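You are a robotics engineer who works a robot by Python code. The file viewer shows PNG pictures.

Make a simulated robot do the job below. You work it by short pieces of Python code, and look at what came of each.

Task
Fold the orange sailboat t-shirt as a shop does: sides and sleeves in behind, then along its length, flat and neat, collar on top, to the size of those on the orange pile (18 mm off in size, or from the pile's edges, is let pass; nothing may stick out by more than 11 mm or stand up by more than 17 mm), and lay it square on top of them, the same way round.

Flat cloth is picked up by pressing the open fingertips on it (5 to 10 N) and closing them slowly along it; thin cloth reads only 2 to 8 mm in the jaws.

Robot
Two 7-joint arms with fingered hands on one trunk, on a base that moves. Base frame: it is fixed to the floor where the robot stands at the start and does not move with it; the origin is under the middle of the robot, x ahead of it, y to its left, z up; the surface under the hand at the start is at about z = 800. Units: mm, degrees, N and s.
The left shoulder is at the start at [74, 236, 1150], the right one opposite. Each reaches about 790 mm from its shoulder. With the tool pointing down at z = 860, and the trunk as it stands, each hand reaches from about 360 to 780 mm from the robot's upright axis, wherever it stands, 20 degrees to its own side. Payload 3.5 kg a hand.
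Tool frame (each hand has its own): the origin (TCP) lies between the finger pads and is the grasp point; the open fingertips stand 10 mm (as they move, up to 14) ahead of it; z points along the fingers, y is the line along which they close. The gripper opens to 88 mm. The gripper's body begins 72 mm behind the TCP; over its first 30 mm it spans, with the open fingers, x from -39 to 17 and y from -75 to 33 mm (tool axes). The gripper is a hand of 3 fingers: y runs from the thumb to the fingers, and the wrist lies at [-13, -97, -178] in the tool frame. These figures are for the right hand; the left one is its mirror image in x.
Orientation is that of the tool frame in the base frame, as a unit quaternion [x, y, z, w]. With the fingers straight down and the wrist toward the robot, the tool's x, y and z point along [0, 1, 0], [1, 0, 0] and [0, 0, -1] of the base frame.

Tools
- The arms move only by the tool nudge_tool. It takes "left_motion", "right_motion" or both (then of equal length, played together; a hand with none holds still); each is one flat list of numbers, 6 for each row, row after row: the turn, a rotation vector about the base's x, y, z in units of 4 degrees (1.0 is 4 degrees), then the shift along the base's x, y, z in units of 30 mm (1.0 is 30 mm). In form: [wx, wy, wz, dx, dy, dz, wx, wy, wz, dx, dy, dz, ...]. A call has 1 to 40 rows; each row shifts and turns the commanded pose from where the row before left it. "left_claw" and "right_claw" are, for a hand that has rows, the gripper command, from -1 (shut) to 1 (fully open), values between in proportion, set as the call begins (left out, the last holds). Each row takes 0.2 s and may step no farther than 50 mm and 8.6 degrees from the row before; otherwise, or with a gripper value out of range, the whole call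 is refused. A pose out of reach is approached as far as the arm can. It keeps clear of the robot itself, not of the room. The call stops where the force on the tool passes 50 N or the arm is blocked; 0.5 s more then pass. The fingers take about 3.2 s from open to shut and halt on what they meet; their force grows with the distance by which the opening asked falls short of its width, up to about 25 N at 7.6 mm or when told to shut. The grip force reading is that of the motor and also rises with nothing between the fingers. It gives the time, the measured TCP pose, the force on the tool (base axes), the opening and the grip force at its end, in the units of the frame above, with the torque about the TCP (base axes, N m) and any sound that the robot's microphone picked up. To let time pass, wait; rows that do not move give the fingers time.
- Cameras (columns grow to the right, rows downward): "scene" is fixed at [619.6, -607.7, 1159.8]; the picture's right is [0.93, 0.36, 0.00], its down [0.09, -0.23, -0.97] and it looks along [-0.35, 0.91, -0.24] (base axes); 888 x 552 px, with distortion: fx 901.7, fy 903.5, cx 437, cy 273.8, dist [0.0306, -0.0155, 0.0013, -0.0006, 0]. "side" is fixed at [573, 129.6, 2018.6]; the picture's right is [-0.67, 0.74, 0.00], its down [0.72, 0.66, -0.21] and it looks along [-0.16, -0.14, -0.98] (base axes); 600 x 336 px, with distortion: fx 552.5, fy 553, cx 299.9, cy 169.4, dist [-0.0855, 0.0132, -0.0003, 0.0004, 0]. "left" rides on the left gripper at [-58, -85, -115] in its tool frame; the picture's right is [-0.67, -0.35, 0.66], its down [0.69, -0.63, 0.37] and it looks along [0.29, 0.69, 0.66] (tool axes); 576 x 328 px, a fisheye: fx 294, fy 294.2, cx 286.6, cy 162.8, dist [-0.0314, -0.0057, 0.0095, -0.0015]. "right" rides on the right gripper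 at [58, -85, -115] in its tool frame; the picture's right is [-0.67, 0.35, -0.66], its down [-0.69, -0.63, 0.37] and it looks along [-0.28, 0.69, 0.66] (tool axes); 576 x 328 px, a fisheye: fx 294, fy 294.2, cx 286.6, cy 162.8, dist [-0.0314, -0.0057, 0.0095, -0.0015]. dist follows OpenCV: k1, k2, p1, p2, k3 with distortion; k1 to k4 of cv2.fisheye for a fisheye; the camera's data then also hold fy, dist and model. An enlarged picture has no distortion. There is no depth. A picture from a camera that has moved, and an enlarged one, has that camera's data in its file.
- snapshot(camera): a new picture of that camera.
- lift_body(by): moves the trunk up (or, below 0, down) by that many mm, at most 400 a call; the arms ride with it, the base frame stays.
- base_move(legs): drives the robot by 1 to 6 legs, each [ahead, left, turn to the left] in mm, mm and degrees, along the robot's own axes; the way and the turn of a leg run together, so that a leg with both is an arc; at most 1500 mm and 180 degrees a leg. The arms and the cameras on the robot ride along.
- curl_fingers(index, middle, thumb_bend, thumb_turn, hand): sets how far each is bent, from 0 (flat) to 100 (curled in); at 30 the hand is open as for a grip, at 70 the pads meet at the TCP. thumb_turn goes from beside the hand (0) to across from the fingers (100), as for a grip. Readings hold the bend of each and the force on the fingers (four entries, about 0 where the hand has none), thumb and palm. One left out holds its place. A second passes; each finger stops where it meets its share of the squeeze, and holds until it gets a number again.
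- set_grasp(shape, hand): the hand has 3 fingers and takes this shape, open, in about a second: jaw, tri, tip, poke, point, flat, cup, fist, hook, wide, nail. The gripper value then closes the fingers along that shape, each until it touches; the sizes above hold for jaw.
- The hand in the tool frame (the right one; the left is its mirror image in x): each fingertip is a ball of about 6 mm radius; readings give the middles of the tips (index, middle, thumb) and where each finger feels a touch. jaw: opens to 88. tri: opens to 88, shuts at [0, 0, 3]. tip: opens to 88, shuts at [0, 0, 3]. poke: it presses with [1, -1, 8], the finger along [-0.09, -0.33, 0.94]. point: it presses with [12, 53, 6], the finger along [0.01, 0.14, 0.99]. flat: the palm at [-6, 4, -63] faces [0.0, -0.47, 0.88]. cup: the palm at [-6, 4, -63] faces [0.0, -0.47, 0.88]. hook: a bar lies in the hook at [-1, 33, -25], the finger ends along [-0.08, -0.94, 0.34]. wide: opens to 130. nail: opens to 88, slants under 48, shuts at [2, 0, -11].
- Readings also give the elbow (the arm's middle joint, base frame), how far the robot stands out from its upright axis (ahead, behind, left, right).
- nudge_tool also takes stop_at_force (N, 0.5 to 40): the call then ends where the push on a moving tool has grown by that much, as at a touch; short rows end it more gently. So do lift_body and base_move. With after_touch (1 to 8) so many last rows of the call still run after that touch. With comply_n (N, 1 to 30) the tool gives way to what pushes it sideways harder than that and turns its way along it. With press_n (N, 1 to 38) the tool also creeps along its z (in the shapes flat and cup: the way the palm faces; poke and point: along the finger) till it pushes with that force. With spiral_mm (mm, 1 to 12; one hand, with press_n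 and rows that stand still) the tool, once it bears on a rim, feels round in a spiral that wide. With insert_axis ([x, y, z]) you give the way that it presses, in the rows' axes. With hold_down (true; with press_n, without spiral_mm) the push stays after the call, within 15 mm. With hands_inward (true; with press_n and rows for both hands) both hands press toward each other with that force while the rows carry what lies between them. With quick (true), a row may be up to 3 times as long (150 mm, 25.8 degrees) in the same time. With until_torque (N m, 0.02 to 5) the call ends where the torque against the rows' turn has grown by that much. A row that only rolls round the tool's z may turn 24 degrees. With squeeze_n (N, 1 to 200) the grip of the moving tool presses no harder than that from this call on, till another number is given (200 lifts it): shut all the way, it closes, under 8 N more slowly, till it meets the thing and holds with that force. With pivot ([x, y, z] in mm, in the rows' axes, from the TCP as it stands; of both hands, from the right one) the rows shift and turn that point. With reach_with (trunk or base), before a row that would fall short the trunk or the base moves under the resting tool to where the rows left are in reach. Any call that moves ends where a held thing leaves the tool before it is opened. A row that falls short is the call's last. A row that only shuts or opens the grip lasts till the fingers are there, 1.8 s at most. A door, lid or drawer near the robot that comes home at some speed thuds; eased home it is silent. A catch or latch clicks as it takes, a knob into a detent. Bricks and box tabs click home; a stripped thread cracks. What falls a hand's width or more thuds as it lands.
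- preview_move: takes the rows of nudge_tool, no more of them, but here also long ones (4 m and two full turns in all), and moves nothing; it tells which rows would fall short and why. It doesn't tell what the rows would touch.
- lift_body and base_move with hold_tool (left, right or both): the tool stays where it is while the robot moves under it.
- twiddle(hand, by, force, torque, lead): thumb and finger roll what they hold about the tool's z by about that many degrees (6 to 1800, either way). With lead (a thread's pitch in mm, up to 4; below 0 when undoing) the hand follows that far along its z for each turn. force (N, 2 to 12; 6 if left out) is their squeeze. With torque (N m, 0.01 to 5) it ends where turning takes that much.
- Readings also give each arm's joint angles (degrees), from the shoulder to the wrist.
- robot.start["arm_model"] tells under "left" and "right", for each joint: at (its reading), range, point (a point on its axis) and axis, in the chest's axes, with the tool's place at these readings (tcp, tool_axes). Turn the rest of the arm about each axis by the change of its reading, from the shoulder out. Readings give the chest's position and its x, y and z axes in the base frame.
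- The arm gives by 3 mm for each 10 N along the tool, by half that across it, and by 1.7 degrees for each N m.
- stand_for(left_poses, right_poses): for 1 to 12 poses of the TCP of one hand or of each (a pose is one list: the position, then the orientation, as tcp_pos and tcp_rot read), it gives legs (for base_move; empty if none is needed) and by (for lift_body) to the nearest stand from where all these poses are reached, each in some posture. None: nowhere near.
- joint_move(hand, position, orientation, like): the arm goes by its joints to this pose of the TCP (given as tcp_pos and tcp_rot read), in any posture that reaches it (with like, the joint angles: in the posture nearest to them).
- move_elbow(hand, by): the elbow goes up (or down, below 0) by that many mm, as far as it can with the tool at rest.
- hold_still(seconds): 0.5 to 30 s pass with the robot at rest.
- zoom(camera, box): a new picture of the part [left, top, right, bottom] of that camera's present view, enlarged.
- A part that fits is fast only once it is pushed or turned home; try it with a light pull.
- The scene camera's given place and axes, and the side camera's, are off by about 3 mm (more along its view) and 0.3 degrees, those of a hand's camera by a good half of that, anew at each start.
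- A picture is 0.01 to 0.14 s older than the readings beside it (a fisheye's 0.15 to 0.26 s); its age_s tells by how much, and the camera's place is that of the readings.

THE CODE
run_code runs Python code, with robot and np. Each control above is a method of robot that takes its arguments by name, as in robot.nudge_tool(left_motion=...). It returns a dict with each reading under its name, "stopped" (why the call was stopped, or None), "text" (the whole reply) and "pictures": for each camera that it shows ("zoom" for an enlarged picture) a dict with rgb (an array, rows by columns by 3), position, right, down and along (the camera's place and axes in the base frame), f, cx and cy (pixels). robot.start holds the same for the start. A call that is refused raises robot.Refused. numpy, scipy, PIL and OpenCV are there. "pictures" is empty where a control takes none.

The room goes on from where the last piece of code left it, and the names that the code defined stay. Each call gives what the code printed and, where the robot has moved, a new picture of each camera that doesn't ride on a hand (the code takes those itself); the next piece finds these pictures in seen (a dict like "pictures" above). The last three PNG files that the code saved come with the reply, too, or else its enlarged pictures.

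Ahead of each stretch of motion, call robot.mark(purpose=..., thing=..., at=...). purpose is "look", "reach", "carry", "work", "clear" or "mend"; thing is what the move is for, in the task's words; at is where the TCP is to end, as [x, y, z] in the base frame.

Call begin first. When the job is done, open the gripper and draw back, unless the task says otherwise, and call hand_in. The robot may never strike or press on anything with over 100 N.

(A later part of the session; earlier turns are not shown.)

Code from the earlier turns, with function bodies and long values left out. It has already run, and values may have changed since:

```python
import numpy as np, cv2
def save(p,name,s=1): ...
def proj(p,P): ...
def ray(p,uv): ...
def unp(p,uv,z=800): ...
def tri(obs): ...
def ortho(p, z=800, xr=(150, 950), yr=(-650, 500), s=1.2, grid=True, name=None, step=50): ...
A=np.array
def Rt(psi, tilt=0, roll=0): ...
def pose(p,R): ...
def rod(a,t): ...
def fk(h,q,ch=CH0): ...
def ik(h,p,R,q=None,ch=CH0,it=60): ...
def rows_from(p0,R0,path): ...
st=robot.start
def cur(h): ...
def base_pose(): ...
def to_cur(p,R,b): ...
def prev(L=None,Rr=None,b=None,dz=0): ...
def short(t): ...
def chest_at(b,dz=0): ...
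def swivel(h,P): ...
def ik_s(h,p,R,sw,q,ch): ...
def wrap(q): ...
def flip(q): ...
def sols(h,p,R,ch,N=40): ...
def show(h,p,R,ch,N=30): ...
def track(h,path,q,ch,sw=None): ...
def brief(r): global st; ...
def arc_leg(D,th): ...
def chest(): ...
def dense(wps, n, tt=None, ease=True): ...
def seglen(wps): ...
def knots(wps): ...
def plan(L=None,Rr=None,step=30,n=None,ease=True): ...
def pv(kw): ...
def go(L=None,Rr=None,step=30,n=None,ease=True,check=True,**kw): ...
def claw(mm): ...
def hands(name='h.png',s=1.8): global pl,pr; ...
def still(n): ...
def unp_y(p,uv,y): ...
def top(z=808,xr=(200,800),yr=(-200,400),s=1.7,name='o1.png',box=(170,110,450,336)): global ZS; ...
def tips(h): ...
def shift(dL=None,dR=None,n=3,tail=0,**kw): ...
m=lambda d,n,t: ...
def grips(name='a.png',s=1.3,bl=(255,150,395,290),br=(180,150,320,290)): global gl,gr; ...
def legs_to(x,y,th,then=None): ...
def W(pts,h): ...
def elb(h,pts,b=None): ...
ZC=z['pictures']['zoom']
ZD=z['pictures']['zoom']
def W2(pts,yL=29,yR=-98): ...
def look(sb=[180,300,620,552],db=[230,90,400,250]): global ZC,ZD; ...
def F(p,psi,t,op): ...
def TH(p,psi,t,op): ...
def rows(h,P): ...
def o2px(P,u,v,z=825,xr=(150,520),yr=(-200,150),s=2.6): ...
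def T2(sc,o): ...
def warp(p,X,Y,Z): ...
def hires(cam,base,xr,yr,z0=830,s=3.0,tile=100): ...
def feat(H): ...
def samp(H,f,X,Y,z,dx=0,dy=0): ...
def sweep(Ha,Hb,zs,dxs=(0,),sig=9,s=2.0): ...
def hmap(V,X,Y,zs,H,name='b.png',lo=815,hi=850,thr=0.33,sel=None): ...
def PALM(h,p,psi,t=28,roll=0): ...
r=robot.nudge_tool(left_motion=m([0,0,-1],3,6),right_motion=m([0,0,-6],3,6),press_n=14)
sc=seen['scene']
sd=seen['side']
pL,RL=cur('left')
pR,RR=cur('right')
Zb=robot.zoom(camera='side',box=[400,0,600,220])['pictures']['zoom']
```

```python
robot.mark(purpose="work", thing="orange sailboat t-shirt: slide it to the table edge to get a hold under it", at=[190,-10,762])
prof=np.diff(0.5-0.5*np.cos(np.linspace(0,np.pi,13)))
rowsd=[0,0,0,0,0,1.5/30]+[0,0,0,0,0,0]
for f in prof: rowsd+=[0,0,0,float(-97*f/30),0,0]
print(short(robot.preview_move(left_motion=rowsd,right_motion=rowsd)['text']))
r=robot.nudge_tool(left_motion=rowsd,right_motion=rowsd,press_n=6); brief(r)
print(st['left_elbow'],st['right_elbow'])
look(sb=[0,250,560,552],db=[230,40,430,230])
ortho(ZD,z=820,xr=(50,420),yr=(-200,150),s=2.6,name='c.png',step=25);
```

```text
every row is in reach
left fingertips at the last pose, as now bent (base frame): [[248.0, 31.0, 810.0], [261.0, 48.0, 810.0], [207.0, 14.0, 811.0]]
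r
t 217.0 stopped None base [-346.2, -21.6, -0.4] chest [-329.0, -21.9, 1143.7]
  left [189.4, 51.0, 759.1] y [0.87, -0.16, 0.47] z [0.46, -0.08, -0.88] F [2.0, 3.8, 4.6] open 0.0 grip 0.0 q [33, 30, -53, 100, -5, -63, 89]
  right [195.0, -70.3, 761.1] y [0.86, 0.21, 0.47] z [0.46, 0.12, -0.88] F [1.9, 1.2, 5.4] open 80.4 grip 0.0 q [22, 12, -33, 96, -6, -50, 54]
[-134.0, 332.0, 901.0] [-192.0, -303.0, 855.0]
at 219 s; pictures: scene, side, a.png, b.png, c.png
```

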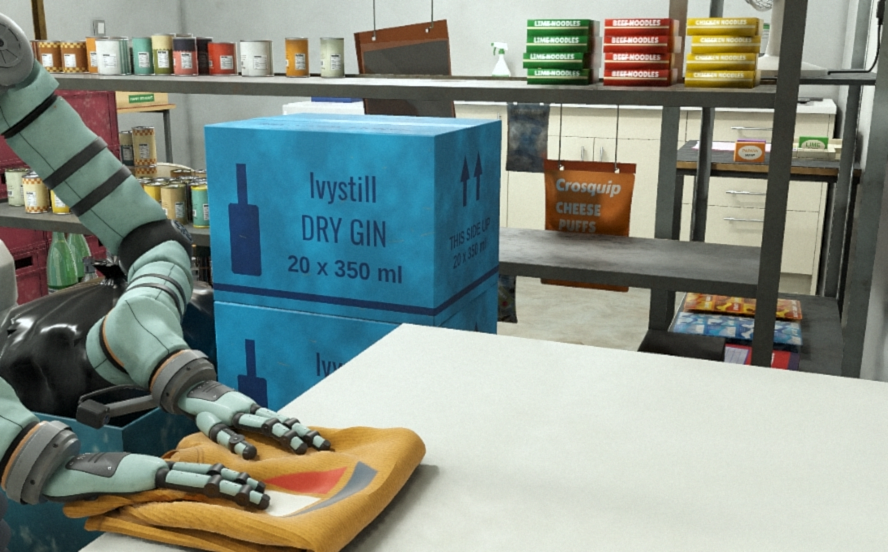

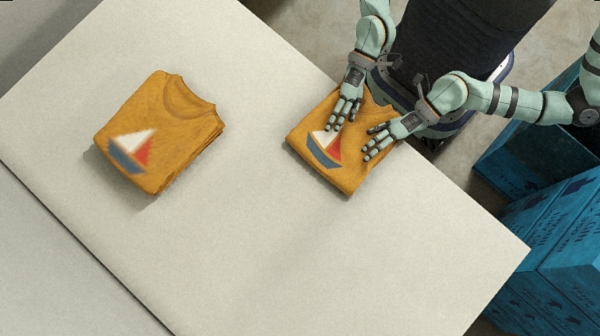

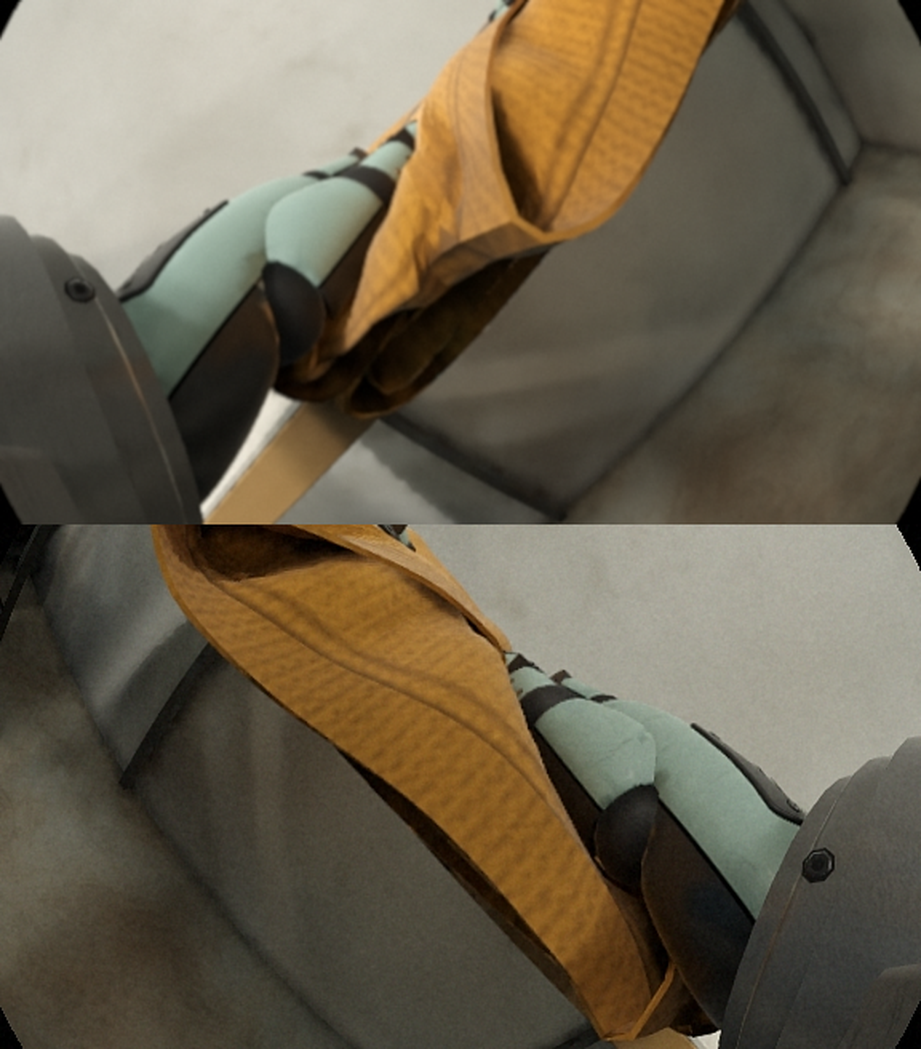

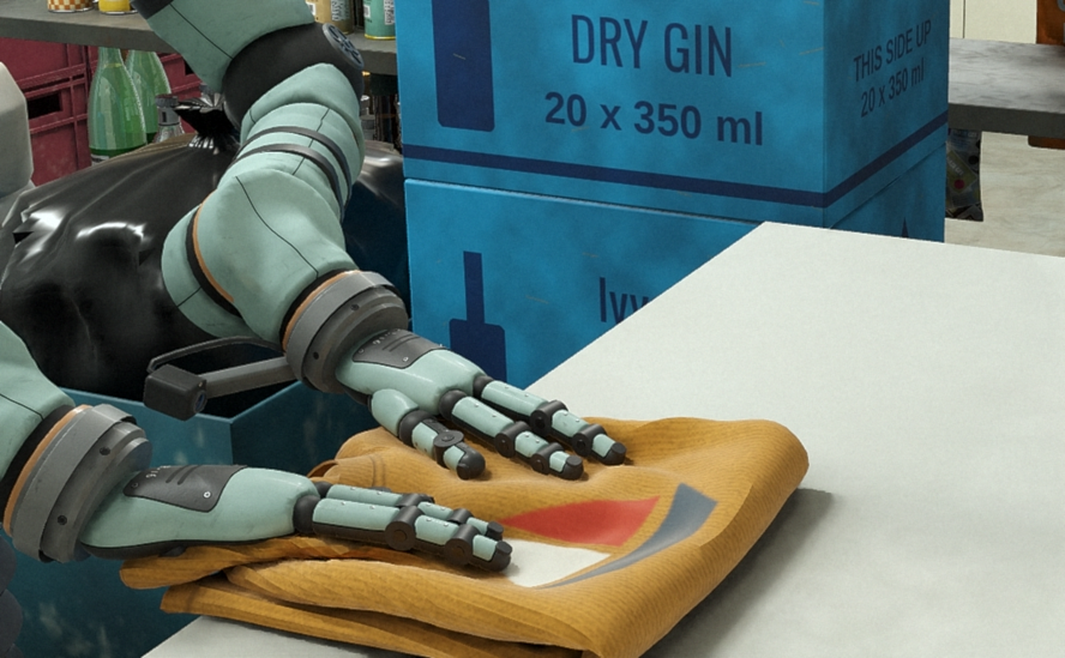

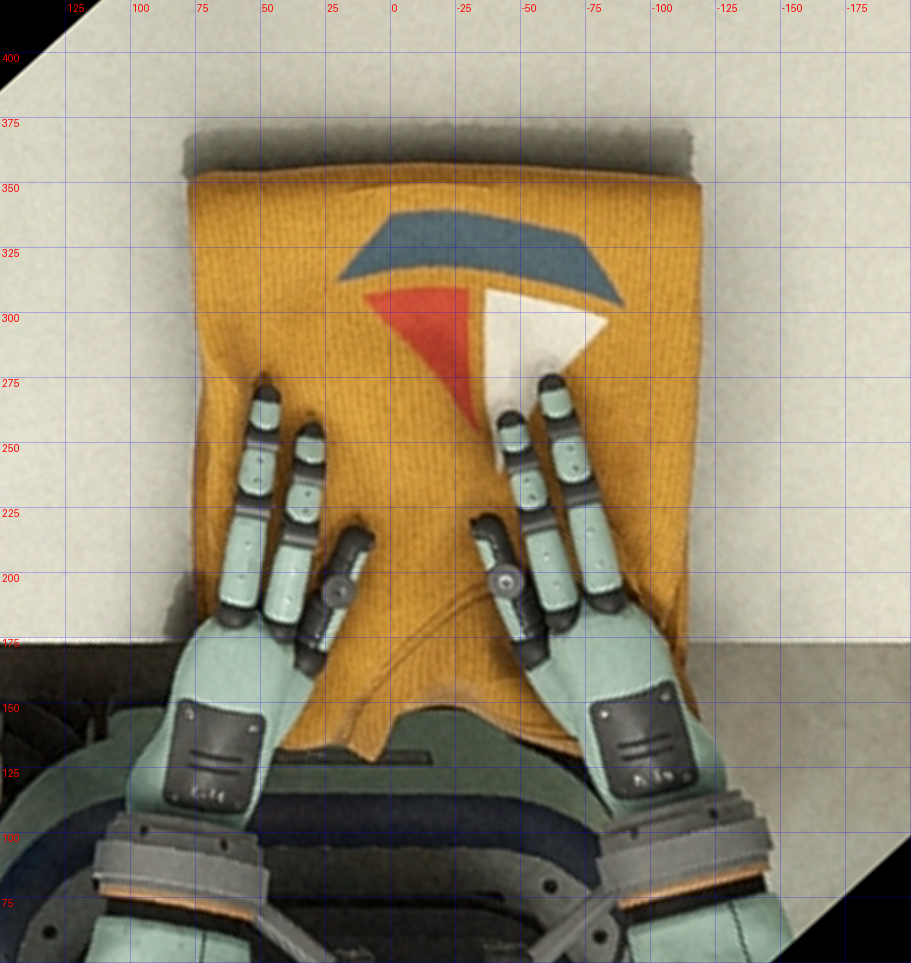

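```python
robot.mark(purpose="reach", thing="orange sailboat t-shirt: both corners of the open end", at=[155,-20,808])
pL,RL=cur('left'); pR,RR=cur('right')
r=go([(pL+A([0,0,25]),RL),(pL+A([-8,2,85]),Rt(-12,28))],[(pR+A([0,0,25]),RR),(pR+A([-12,-15,83]),Rt(12,28))],n=6)
look(sb=[0,330,460,552],db=[230,40,430,230])
ortho(ZD,z=820,xr=(50,420),yr=(-200,150),s=2.6,name='c.png',step=25);
for bx in (-450,-500,-540):
  for h,s in (('left',1),('right',-1)):
    for t in (55,68):
        q,e,pts=ik(h,A([152,-22+s*72,805]),Rt(-12*s,t),q=A(st[h+'_joint angles'],float),ch=chest_at((bx,-22,-0.4)))
        print(bx,h,t,q,round(e,1),pts[3])
```

```text
t 220.8 stopped None base [-346.2, -21.6, -0.4] chest [-328.0, -21.9, 1143.4]
  left [181.2, 53.6, 842.1] y [0.86, -0.18, 0.47] z [0.46, -0.09, -0.88] F [1.1, 2.6, -1.1] open 80.4 grip 0.0 q [35, 34, -48, 115, 10, -76, 82]
  right [182.5, -86.3, 842.0] y [0.86, 0.19, 0.47] z [0.46, 0.1, -0.88] F [-3.7, 1.3, 1.0] open 0.0 grip 0.0 q [22, 13, -29, 112, 7, -69, 50]
-450 left 55 [ 30.8  22.1 -45.   83.5 -59.9 -41.4 113.7] 0.0 [-246.   299.5  881.5]
-450 left 68 [ 28.8  16.4 -41.7  72.4 -95.1 -46.2 144.6] 0.0 [-257.1  273.5  869.6]
-450 right 55 [ 17.3  -7.7  -5.9  82.7 -65.8   0.5  58.8] 0.1 [-322.2 -209.3  847.9]
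-450 right 68 [  25.8   12.8  -34.4   72.1 -107.6  -39.7  147.5] 0.0 [-274.3 -297.7  861.3]
-500 left 55 [ 37.5  18.6 -42.2  70.8 -66.5 -35.6 119.6] 0.4 [-263.6  275.2  894.4]
-500 left 68 [  37.3   13.3  -40.4   58.  -100.3  -46.   154.4] 0.3 [-266.5  249.1  888.1]
-500 right 55 [ 28.  -12.1   6.2  70.1 -68.2   8.3  51.4] 0.4 [-324.4 -185.6  867.8]
-500 right 68 [  34.7    9.6  -31.3   57.6 -115.5  -40.2  158.4] 0.0 [-281.1 -274.   879.8]
-540 left 55 [ 43.8  14.7 -39.5  57.6 -77.7 -31.1 129.7] 0.1 [-276.3  249.1  910.1]
-540 left 68 [  46.5   10.   -41.6   41.3 -103.7  -49.   166.3] 0.2 [-268.9  220.8  914.5]
-540 right 55 [ 39.  -14.7  20.3  57.1 -69.   16.2  40. ] 0.1 [-320.8 -169.   894.7]
-540 right 68 [ 45.6 -15.7  36.9  40.9 -61.   44.8   5.8] 0.1 [-298.2 -165.1  911.3]
at 221 s; pictures: scene, side, a.png, b.png, c.png
```

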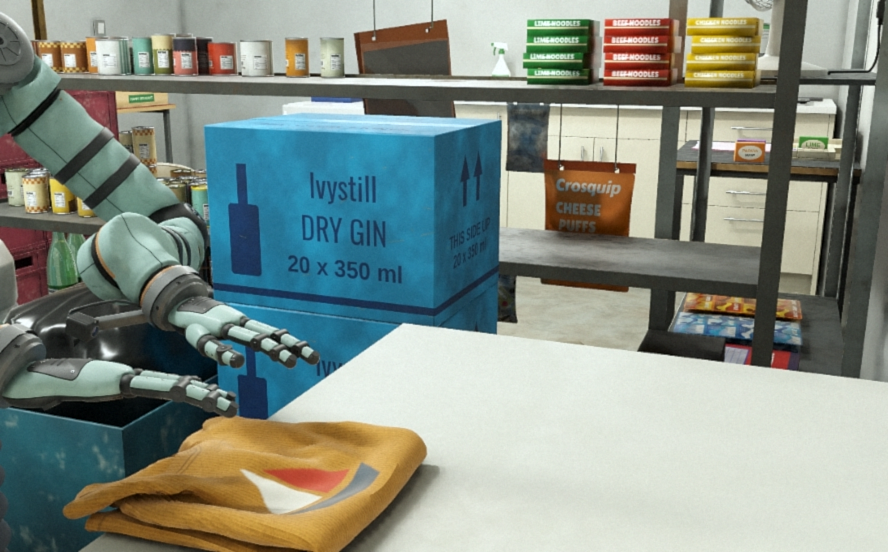

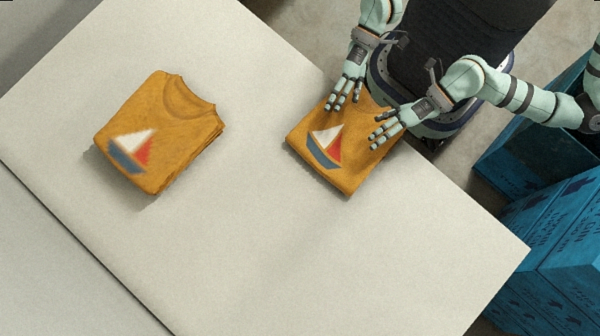

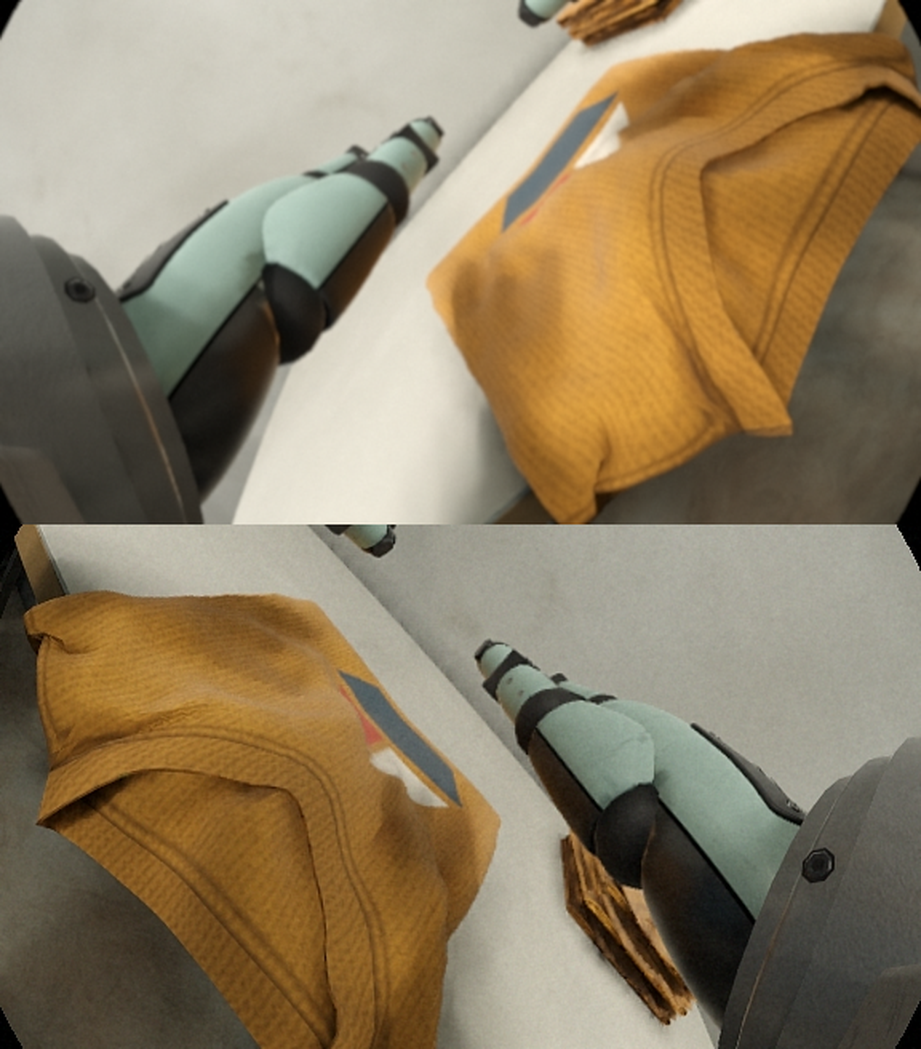

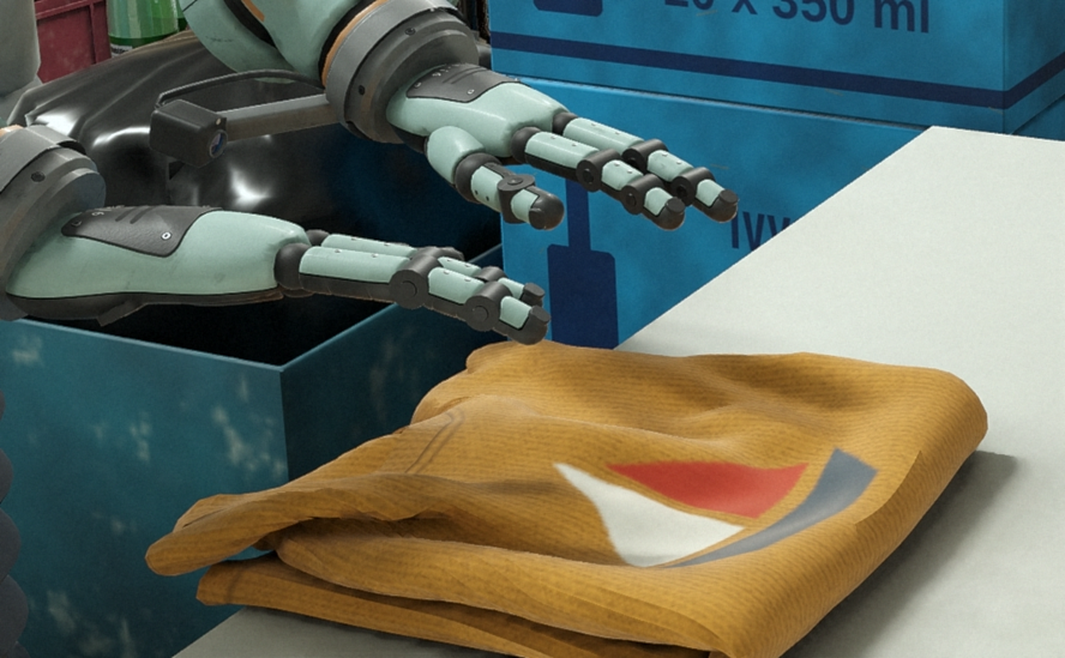

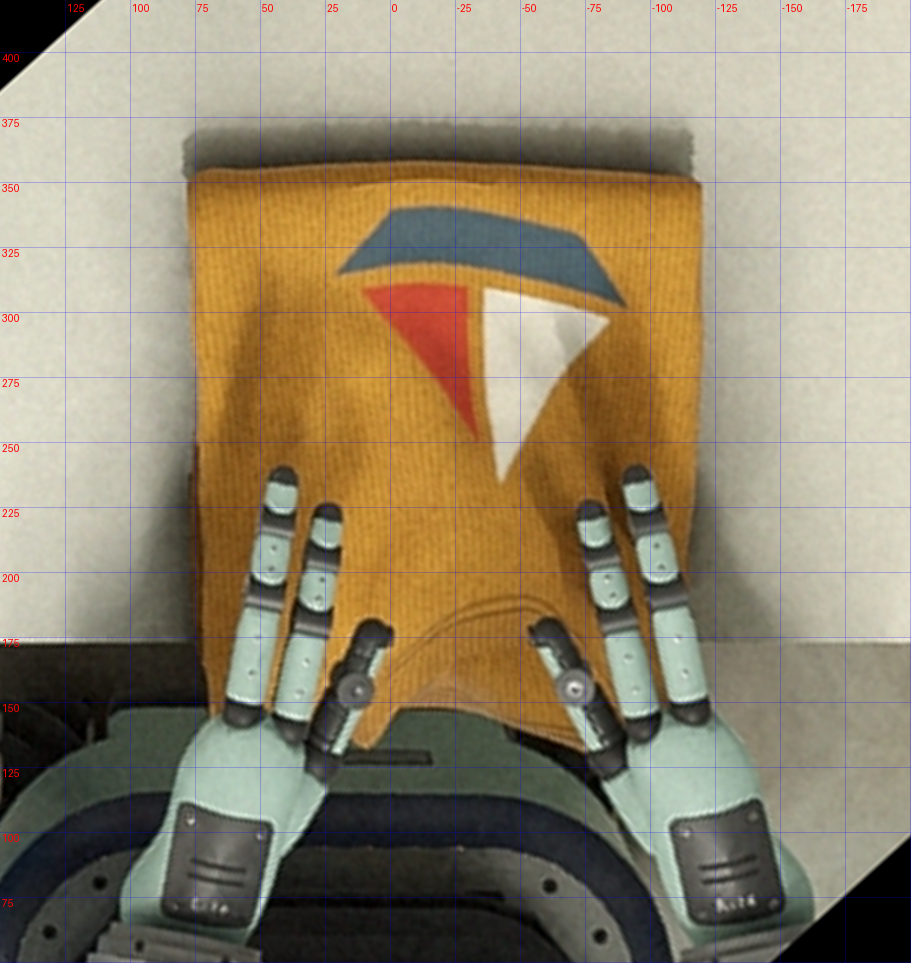

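```python
def T3(sc,o,z=820,xr=(50,420),yr=(-200,150)): 
    p,e=tri([(ZC,(sc[0]/1.2,sc[1]/1.2)),(ZD,np.ravel(o2px(ZD,*o,z=z,xr=xr,yr=yr))[:2])]); return p.round(1),np.round(e,1)
print('white tip',T3((555,463),(501,484)),'red tip',T3((608,467),(478,441)))
am=robot.start['arm_model']['right']
print({k:(v if k!='joints' else None) for k,v in am.items()} if isinstance(am,dict) else am)
try: print([j['range'] for j in am['joints']])
except Exception as e: print(e)
for bx in (-450,-500):
  for t in (55,62,70):
    for ps in (12,22):
      L=[(A([70,50,860]),Rt(-ps,35)),(A([90,50,815]),Rt(-ps,t)),(A([152,50,805]),Rt(-ps,t))]
      Rr=[(A([70,-94,860]),Rt(ps,35)),(A([90,-94,815]),Rt(ps,t)),(A([152,-94,805]),Rt(ps,t))]
      print(bx,t,ps,prev(L,Rr,b=(bx,-22,-0.4)))
```

```text
white tip (array([235.3, -41.9, 833. ]), array([2.3, 2.3])) red tip (array([251. , -33.5, 830.5]), array([2.2, 2.2]))
{'at': [108.23, 74.49, -70.41, 125.24, -131.11, 100.88, -134.13], 'range': [[-66.0, 170.0], [-23.0, 147.0], [-147.0, 147.0], [2.0, 144.0], [-164.0, 164.0], [-164.0, 164.0], [-172.0, 172.0]], 'point': [[36.6, -173.4, 0.8], [55.5, -233.0, 25.8], [101.7, -301.2, 63.0], [228.3, -441.2, 161.0], [272.5, -359.5, 184.9], [317.8, -171.2, 201.1], [357.1, -171.1, 162.6]], 'axis': [[-0.0008, -0.9554, 0.2952], [0.3155, -0.2804, -0.9066], [0.512, -0.7541, 0.4114], [-0.5651, 0.065, 0.8225], [0.233, 0.9689, 0.0835], [-0.0781, 0.6034, -0.7936], [0.7141, 0.0006, -0.7001]], 'slides': [False, False, False, False, False, False, False], 'tcp': [440.1, -158.3, 39.7], 'tool_axes': [[-0.0003, 1.0, 0.0006], [0.9888, 0.0002, 0.149], [0.149, 0.0006, -0.9888]], 'P': array([[  36.6, -173.4,    0.8],
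       [  55.5, -233. ,   25.8],
       [ 101.7, -301.2,   63. ],
       [ 228.3, -441.2,  161. ],
       [ 272.5, -359.5,  184.9],
       [ 317.8, -171.2,  201.1],
       [ 357.1, -171.1,  162.6]]), 'Ax': array([[-0. , -1. ,  0.3],
       [ 0.3, -0.3, -0.9],
       [ 0.5, -0.8,  0.4],
       [-0.6,  0.1,  0.8],
       [ 0.2,  1. ,  0.1],
       [-0.1,  0.6, -0.8],
       [ 0.7,  0. , -0.7]]), 'q0': array([ 108.2,   74.5,  -70.4,  125.2, -131.1,  100.9, -134.1]), 'rg': array([[ -66.,  170.],
       [ -23.,  147.],
       [-147.,  147.],
       [   2.,  144.],
       [-164.,  164.],
       [-164.,  164.],
       [-172.,  172.]]), 'R0': array([[-0. ,  1. ,  0.1],
       [ 1. ,  0. ,  0. ],
       [ 0. ,  0.1, -1. ]])}
'joints'
-450 55 12 every row is in reach
-450 55 22 every row is in reach
-450 62 12 every row is in reach
-450 62 22 every row is in reach
-450 70 12 every row is in reach
-450 70 22 every row is in reach
-500 55 12 every row is in reach
-500 55 22 every row is in reach
-500 62 12 every row is in reach
-500 62 22 every row is in reach
-500 70 12 every row is in reach
-500 70 22 every row is in reach
at 221 s; pictures: scene, side
```

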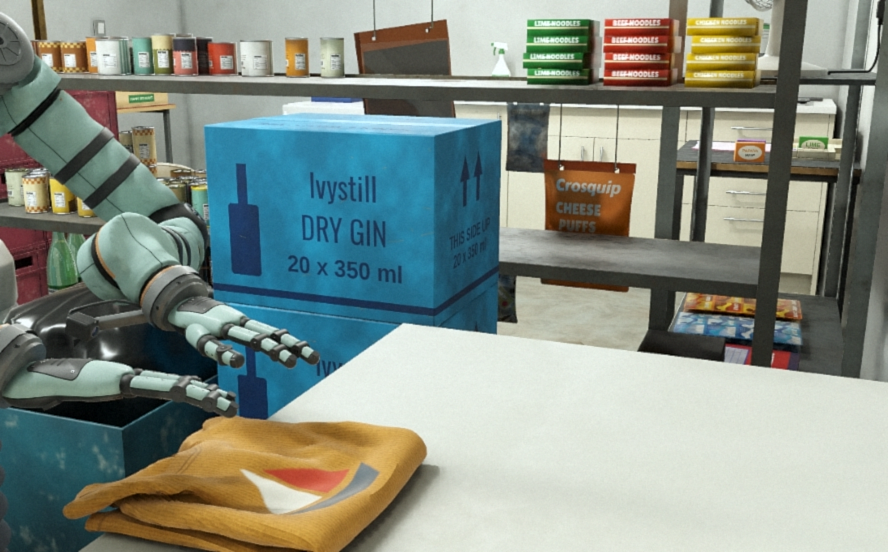

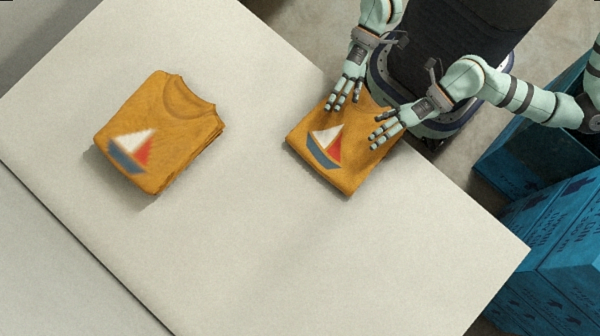

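```python
a=ortho(robot.start['pictures']['side'],z=0,xr=(-1100,100),yr=(-600,600),s=0.55,name='a.png',step=100)
b=ortho(seen['side'],z=0,xr=(-1100,100),yr=(-600,600),s=0.55,name='b.png',step=100)
```

```text
at 221 s; pictures: a.png, b.png
```

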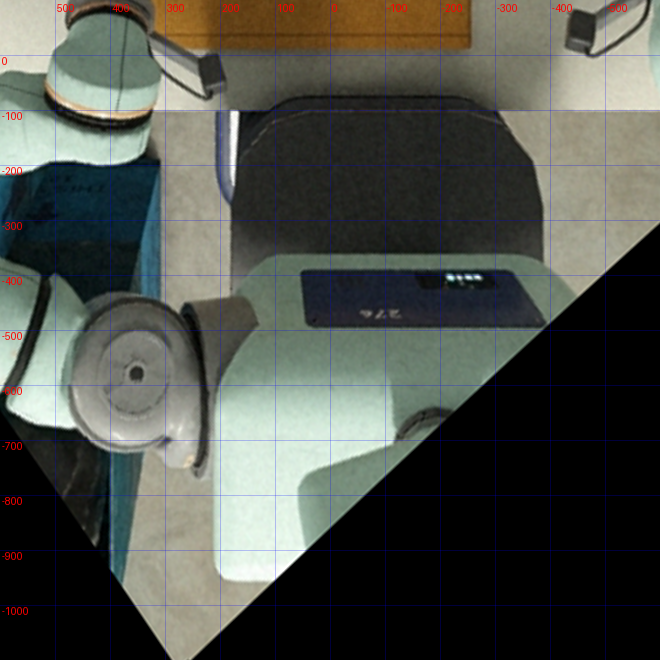

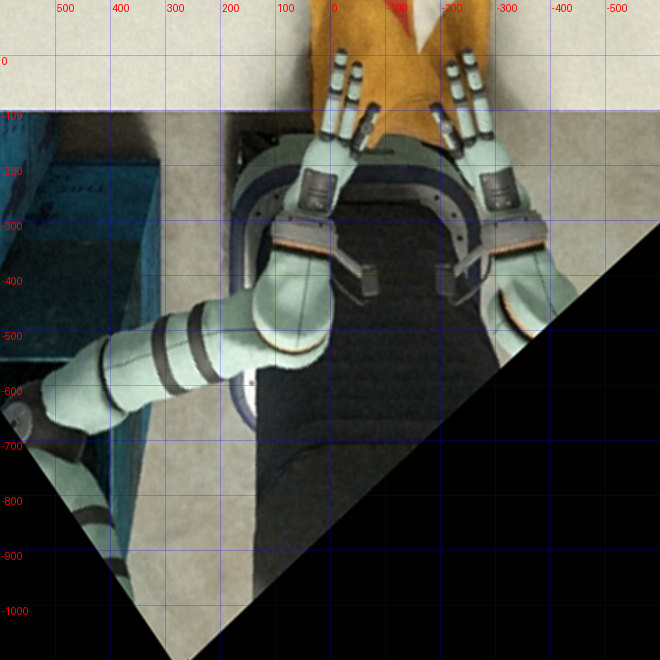

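```python
r=robot.base_move(legs=[[-105,0,0]]); brief(r)
robot.set_grasp(shape='jaw',hand='left'); r=robot.set_grasp(shape='jaw',hand='right'); brief(r)
print(tips('left'),tips('right'),st['left_elbow'],st['right_elbow'])
look(sb=[0,330,460,552],db=[230,40,430,230])
ortho(ZD,z=815,xr=(50,420),yr=(-200,150),s=2.6,name='c.png',step=25);
```

```text
t 222.6 stopped None base [-453.3, -23.1, -0.3] chest [-433.7, -20.9, 1143.4]
  left [76.0, 55.2, 841.7] y [0.86, -0.18, 0.47] z [0.46, -0.09, -0.88] F [-0.7, 1.2, 0.2] open 80.4 grip 0.1 q [35, 34, -48, 114, 10, -76, 82]
  right [77.3, -84.6, 841.6] y [0.86, 0.19, 0.47] z [0.46, 0.1, -0.88] F [-0.7, 1.0, 2.1] open 0.0 grip 0.1 q [22, 13, -29, 112, 7, -68, 50]
t 224.4 stopped None base [-453.2, -23.1, -0.3] chest [-433.5, -20.9, 1143.4]
  left [75.8, 55.1, 842.0] y [0.86, -0.18, 0.47] z [0.46, -0.09, -0.88] F [1.1, 1.7, -0.8] open 81.6 grip 0.0 q [35, 34, -48, 114, 10, -76, 82]
  right [77.1, -84.6, 841.9] y [0.86, 0.19, 0.47] z [0.46, 0.1, -0.88] F [-1.3, 1.1, 1.8] open 81.2 grip 0.1 q [22, 13, -29, 112, 7, -69, 50]
[[118.8, 41.5, 863.7], [122.3, 54.4, 863.4], [32.9, 63.5, 817.5]] [[121.0, -70.1, 864.4], [125.6, -82.7, 864.0], [39.6, -85.1, 818.7]] [-227.0, 350.0, 918.0] [-294.0, -307.0, 856.0]
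at 227 s; pictures: scene, side, a.png, b.png, c.png
```

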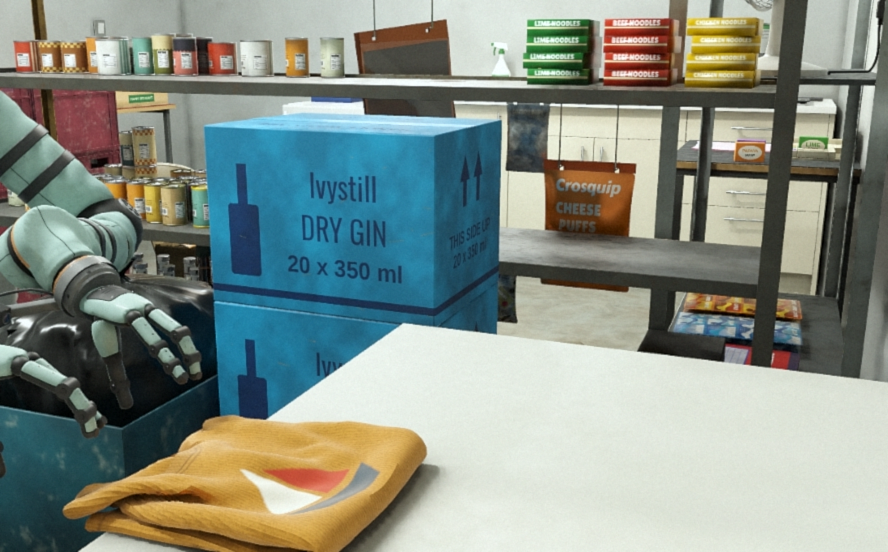

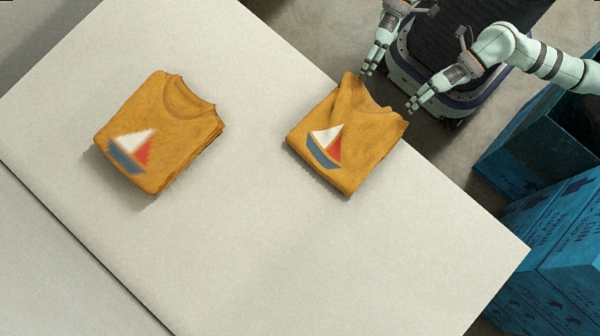

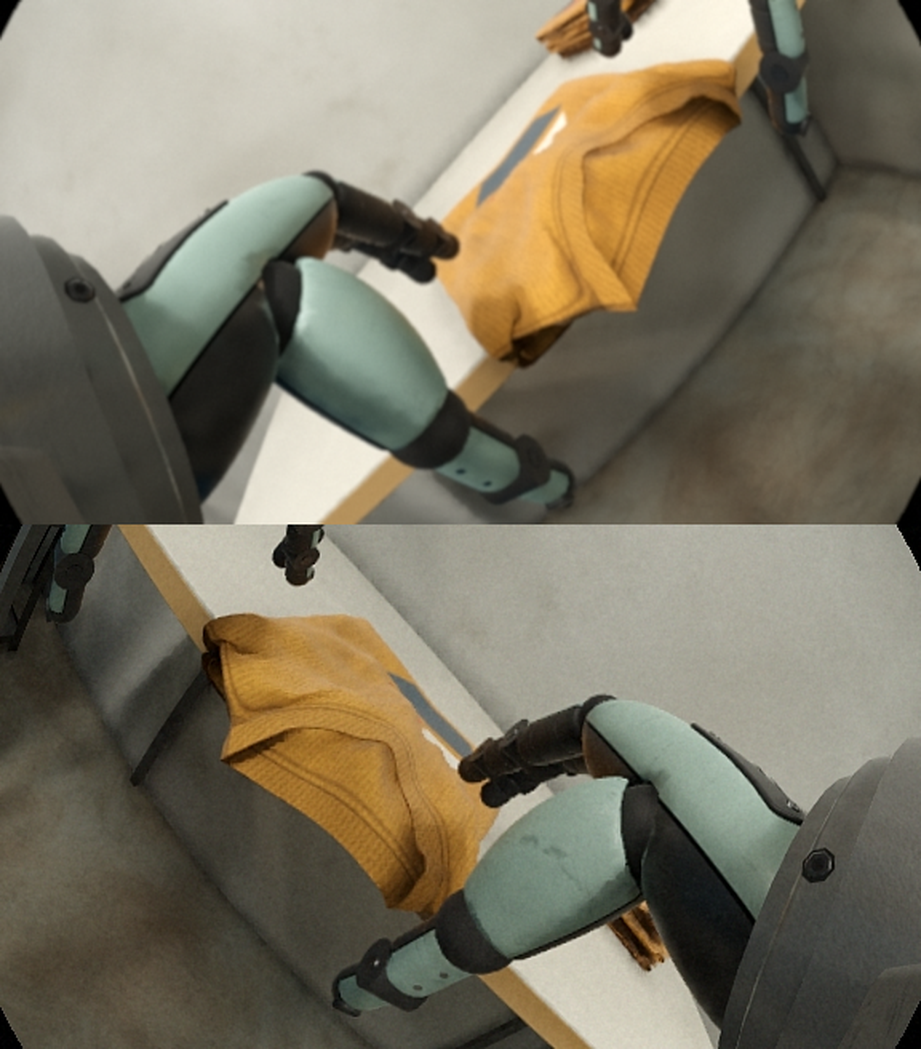

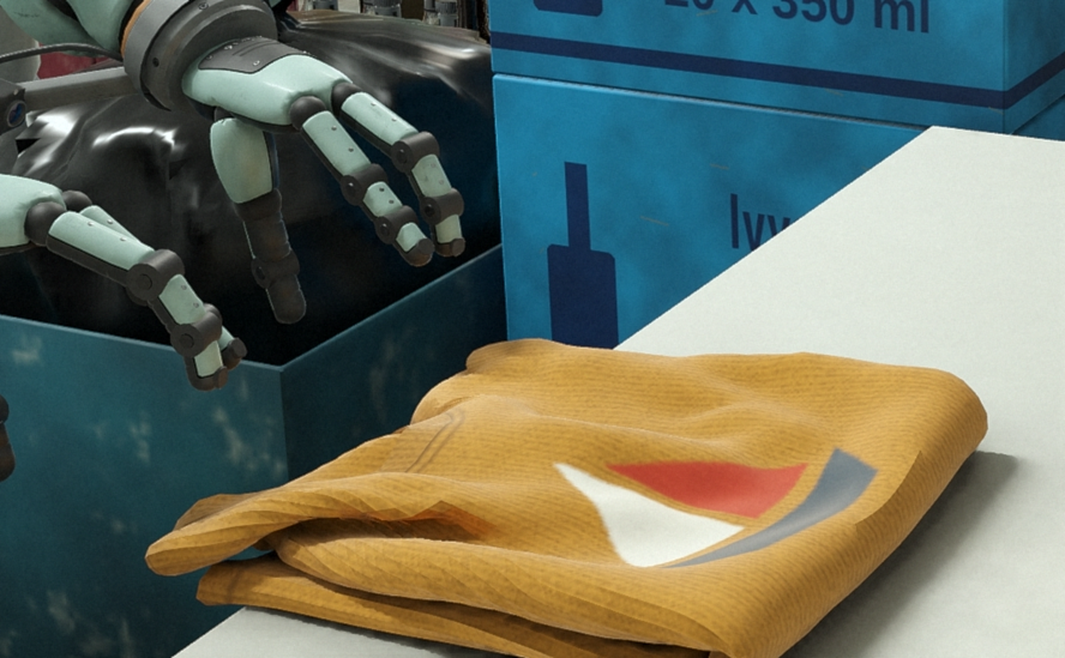

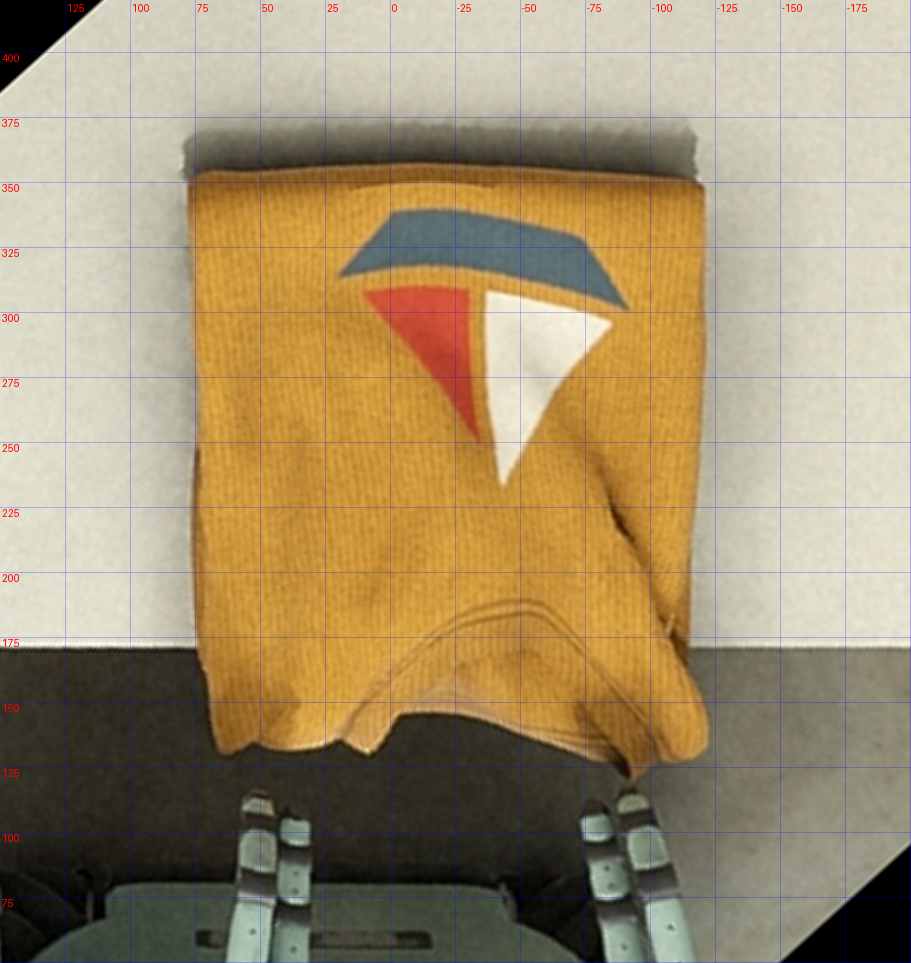

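```python
r=robot.move_elbow(hand='right',by=55); print(r['right_elbow'],r['right_joint angles']); brief(r)
L=[(A([80,50,822]),Rt(-14,48)),(A([92,47,806]),Rt(-15,64))]
Rr=[(A([80,-88,822]),Rt(14,48)),(A([92,-91,806]),Rt(15,64))]
r=go(L,Rr,n=8,left_claw=claw(64),right_claw=claw(64))
print(tips('left'),tips('right'),st['left_elbow'],st['right_elbow'])
look(sb=[0,330,460,552],db=[230,40,430,230])
ortho(ZD,z=815,xr=(50,420),yr=(-200,150),s=2.6,name='c.png',step=25);
```

```text
[-230.0, -378.0, 909.0] [35.5, 30.9, -47.2, 112.7, 9.9, -74.6, 78.9]
t 229.8 stopped None base [-453.2, -23.1, -0.3] chest [-433.0, -21.1, 1143.2]
  left [75.9, 54.9, 841.9] y [0.86, -0.18, 0.47] z [0.46, -0.09, -0.88] F [-0.1, 2.6, 0.3] open 81.6 grip 0.2 q [35, 34, -48, 115, 10, -76, 82]
  right [77.1, -85.0, 841.5] y [0.86, 0.19, 0.47] z [0.46, 0.1, -0.88] F [-2.1, 1.1, 2.4] open 80.8 grip 0.1 q [36, 31, -47, 113, 10, -75, 79]
t 232.1 stopped None base [-453.2, -23.1, -0.3] chest [-433.3, -21.1, 1143.1]
  left [91.9, 46.8, 805.7] y [0.42, -0.11, 0.9] z [0.87, -0.24, -0.44] F [1.4, 2.7, 1.0] open 63.6 grip 0.1 q [26, 28, -54, 90, -74, -53, 133]
  right [92.3, -89.9, 806.0] y [0.42, 0.11, 0.9] z [0.87, 0.23, -0.44] F [-2.2, 1.9, 1.4] open 62.0 grip 0.1 q [25, 26, -51, 89, -78, -50, 132]
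[[109.1, 36.4, 838.4], [113.0, 50.2, 839.1], [78.3, 50.5, 769.7]] [[109.2, -79.9, 838.5], [112.6, -93.1, 838.9], [78.0, -93.5, 770.9]] [-275.0, 327.0, 880.0] [-283.9, -363.0, 875.0]
at 232 s; pictures: scene, side, a.png, b.png, c.png
```

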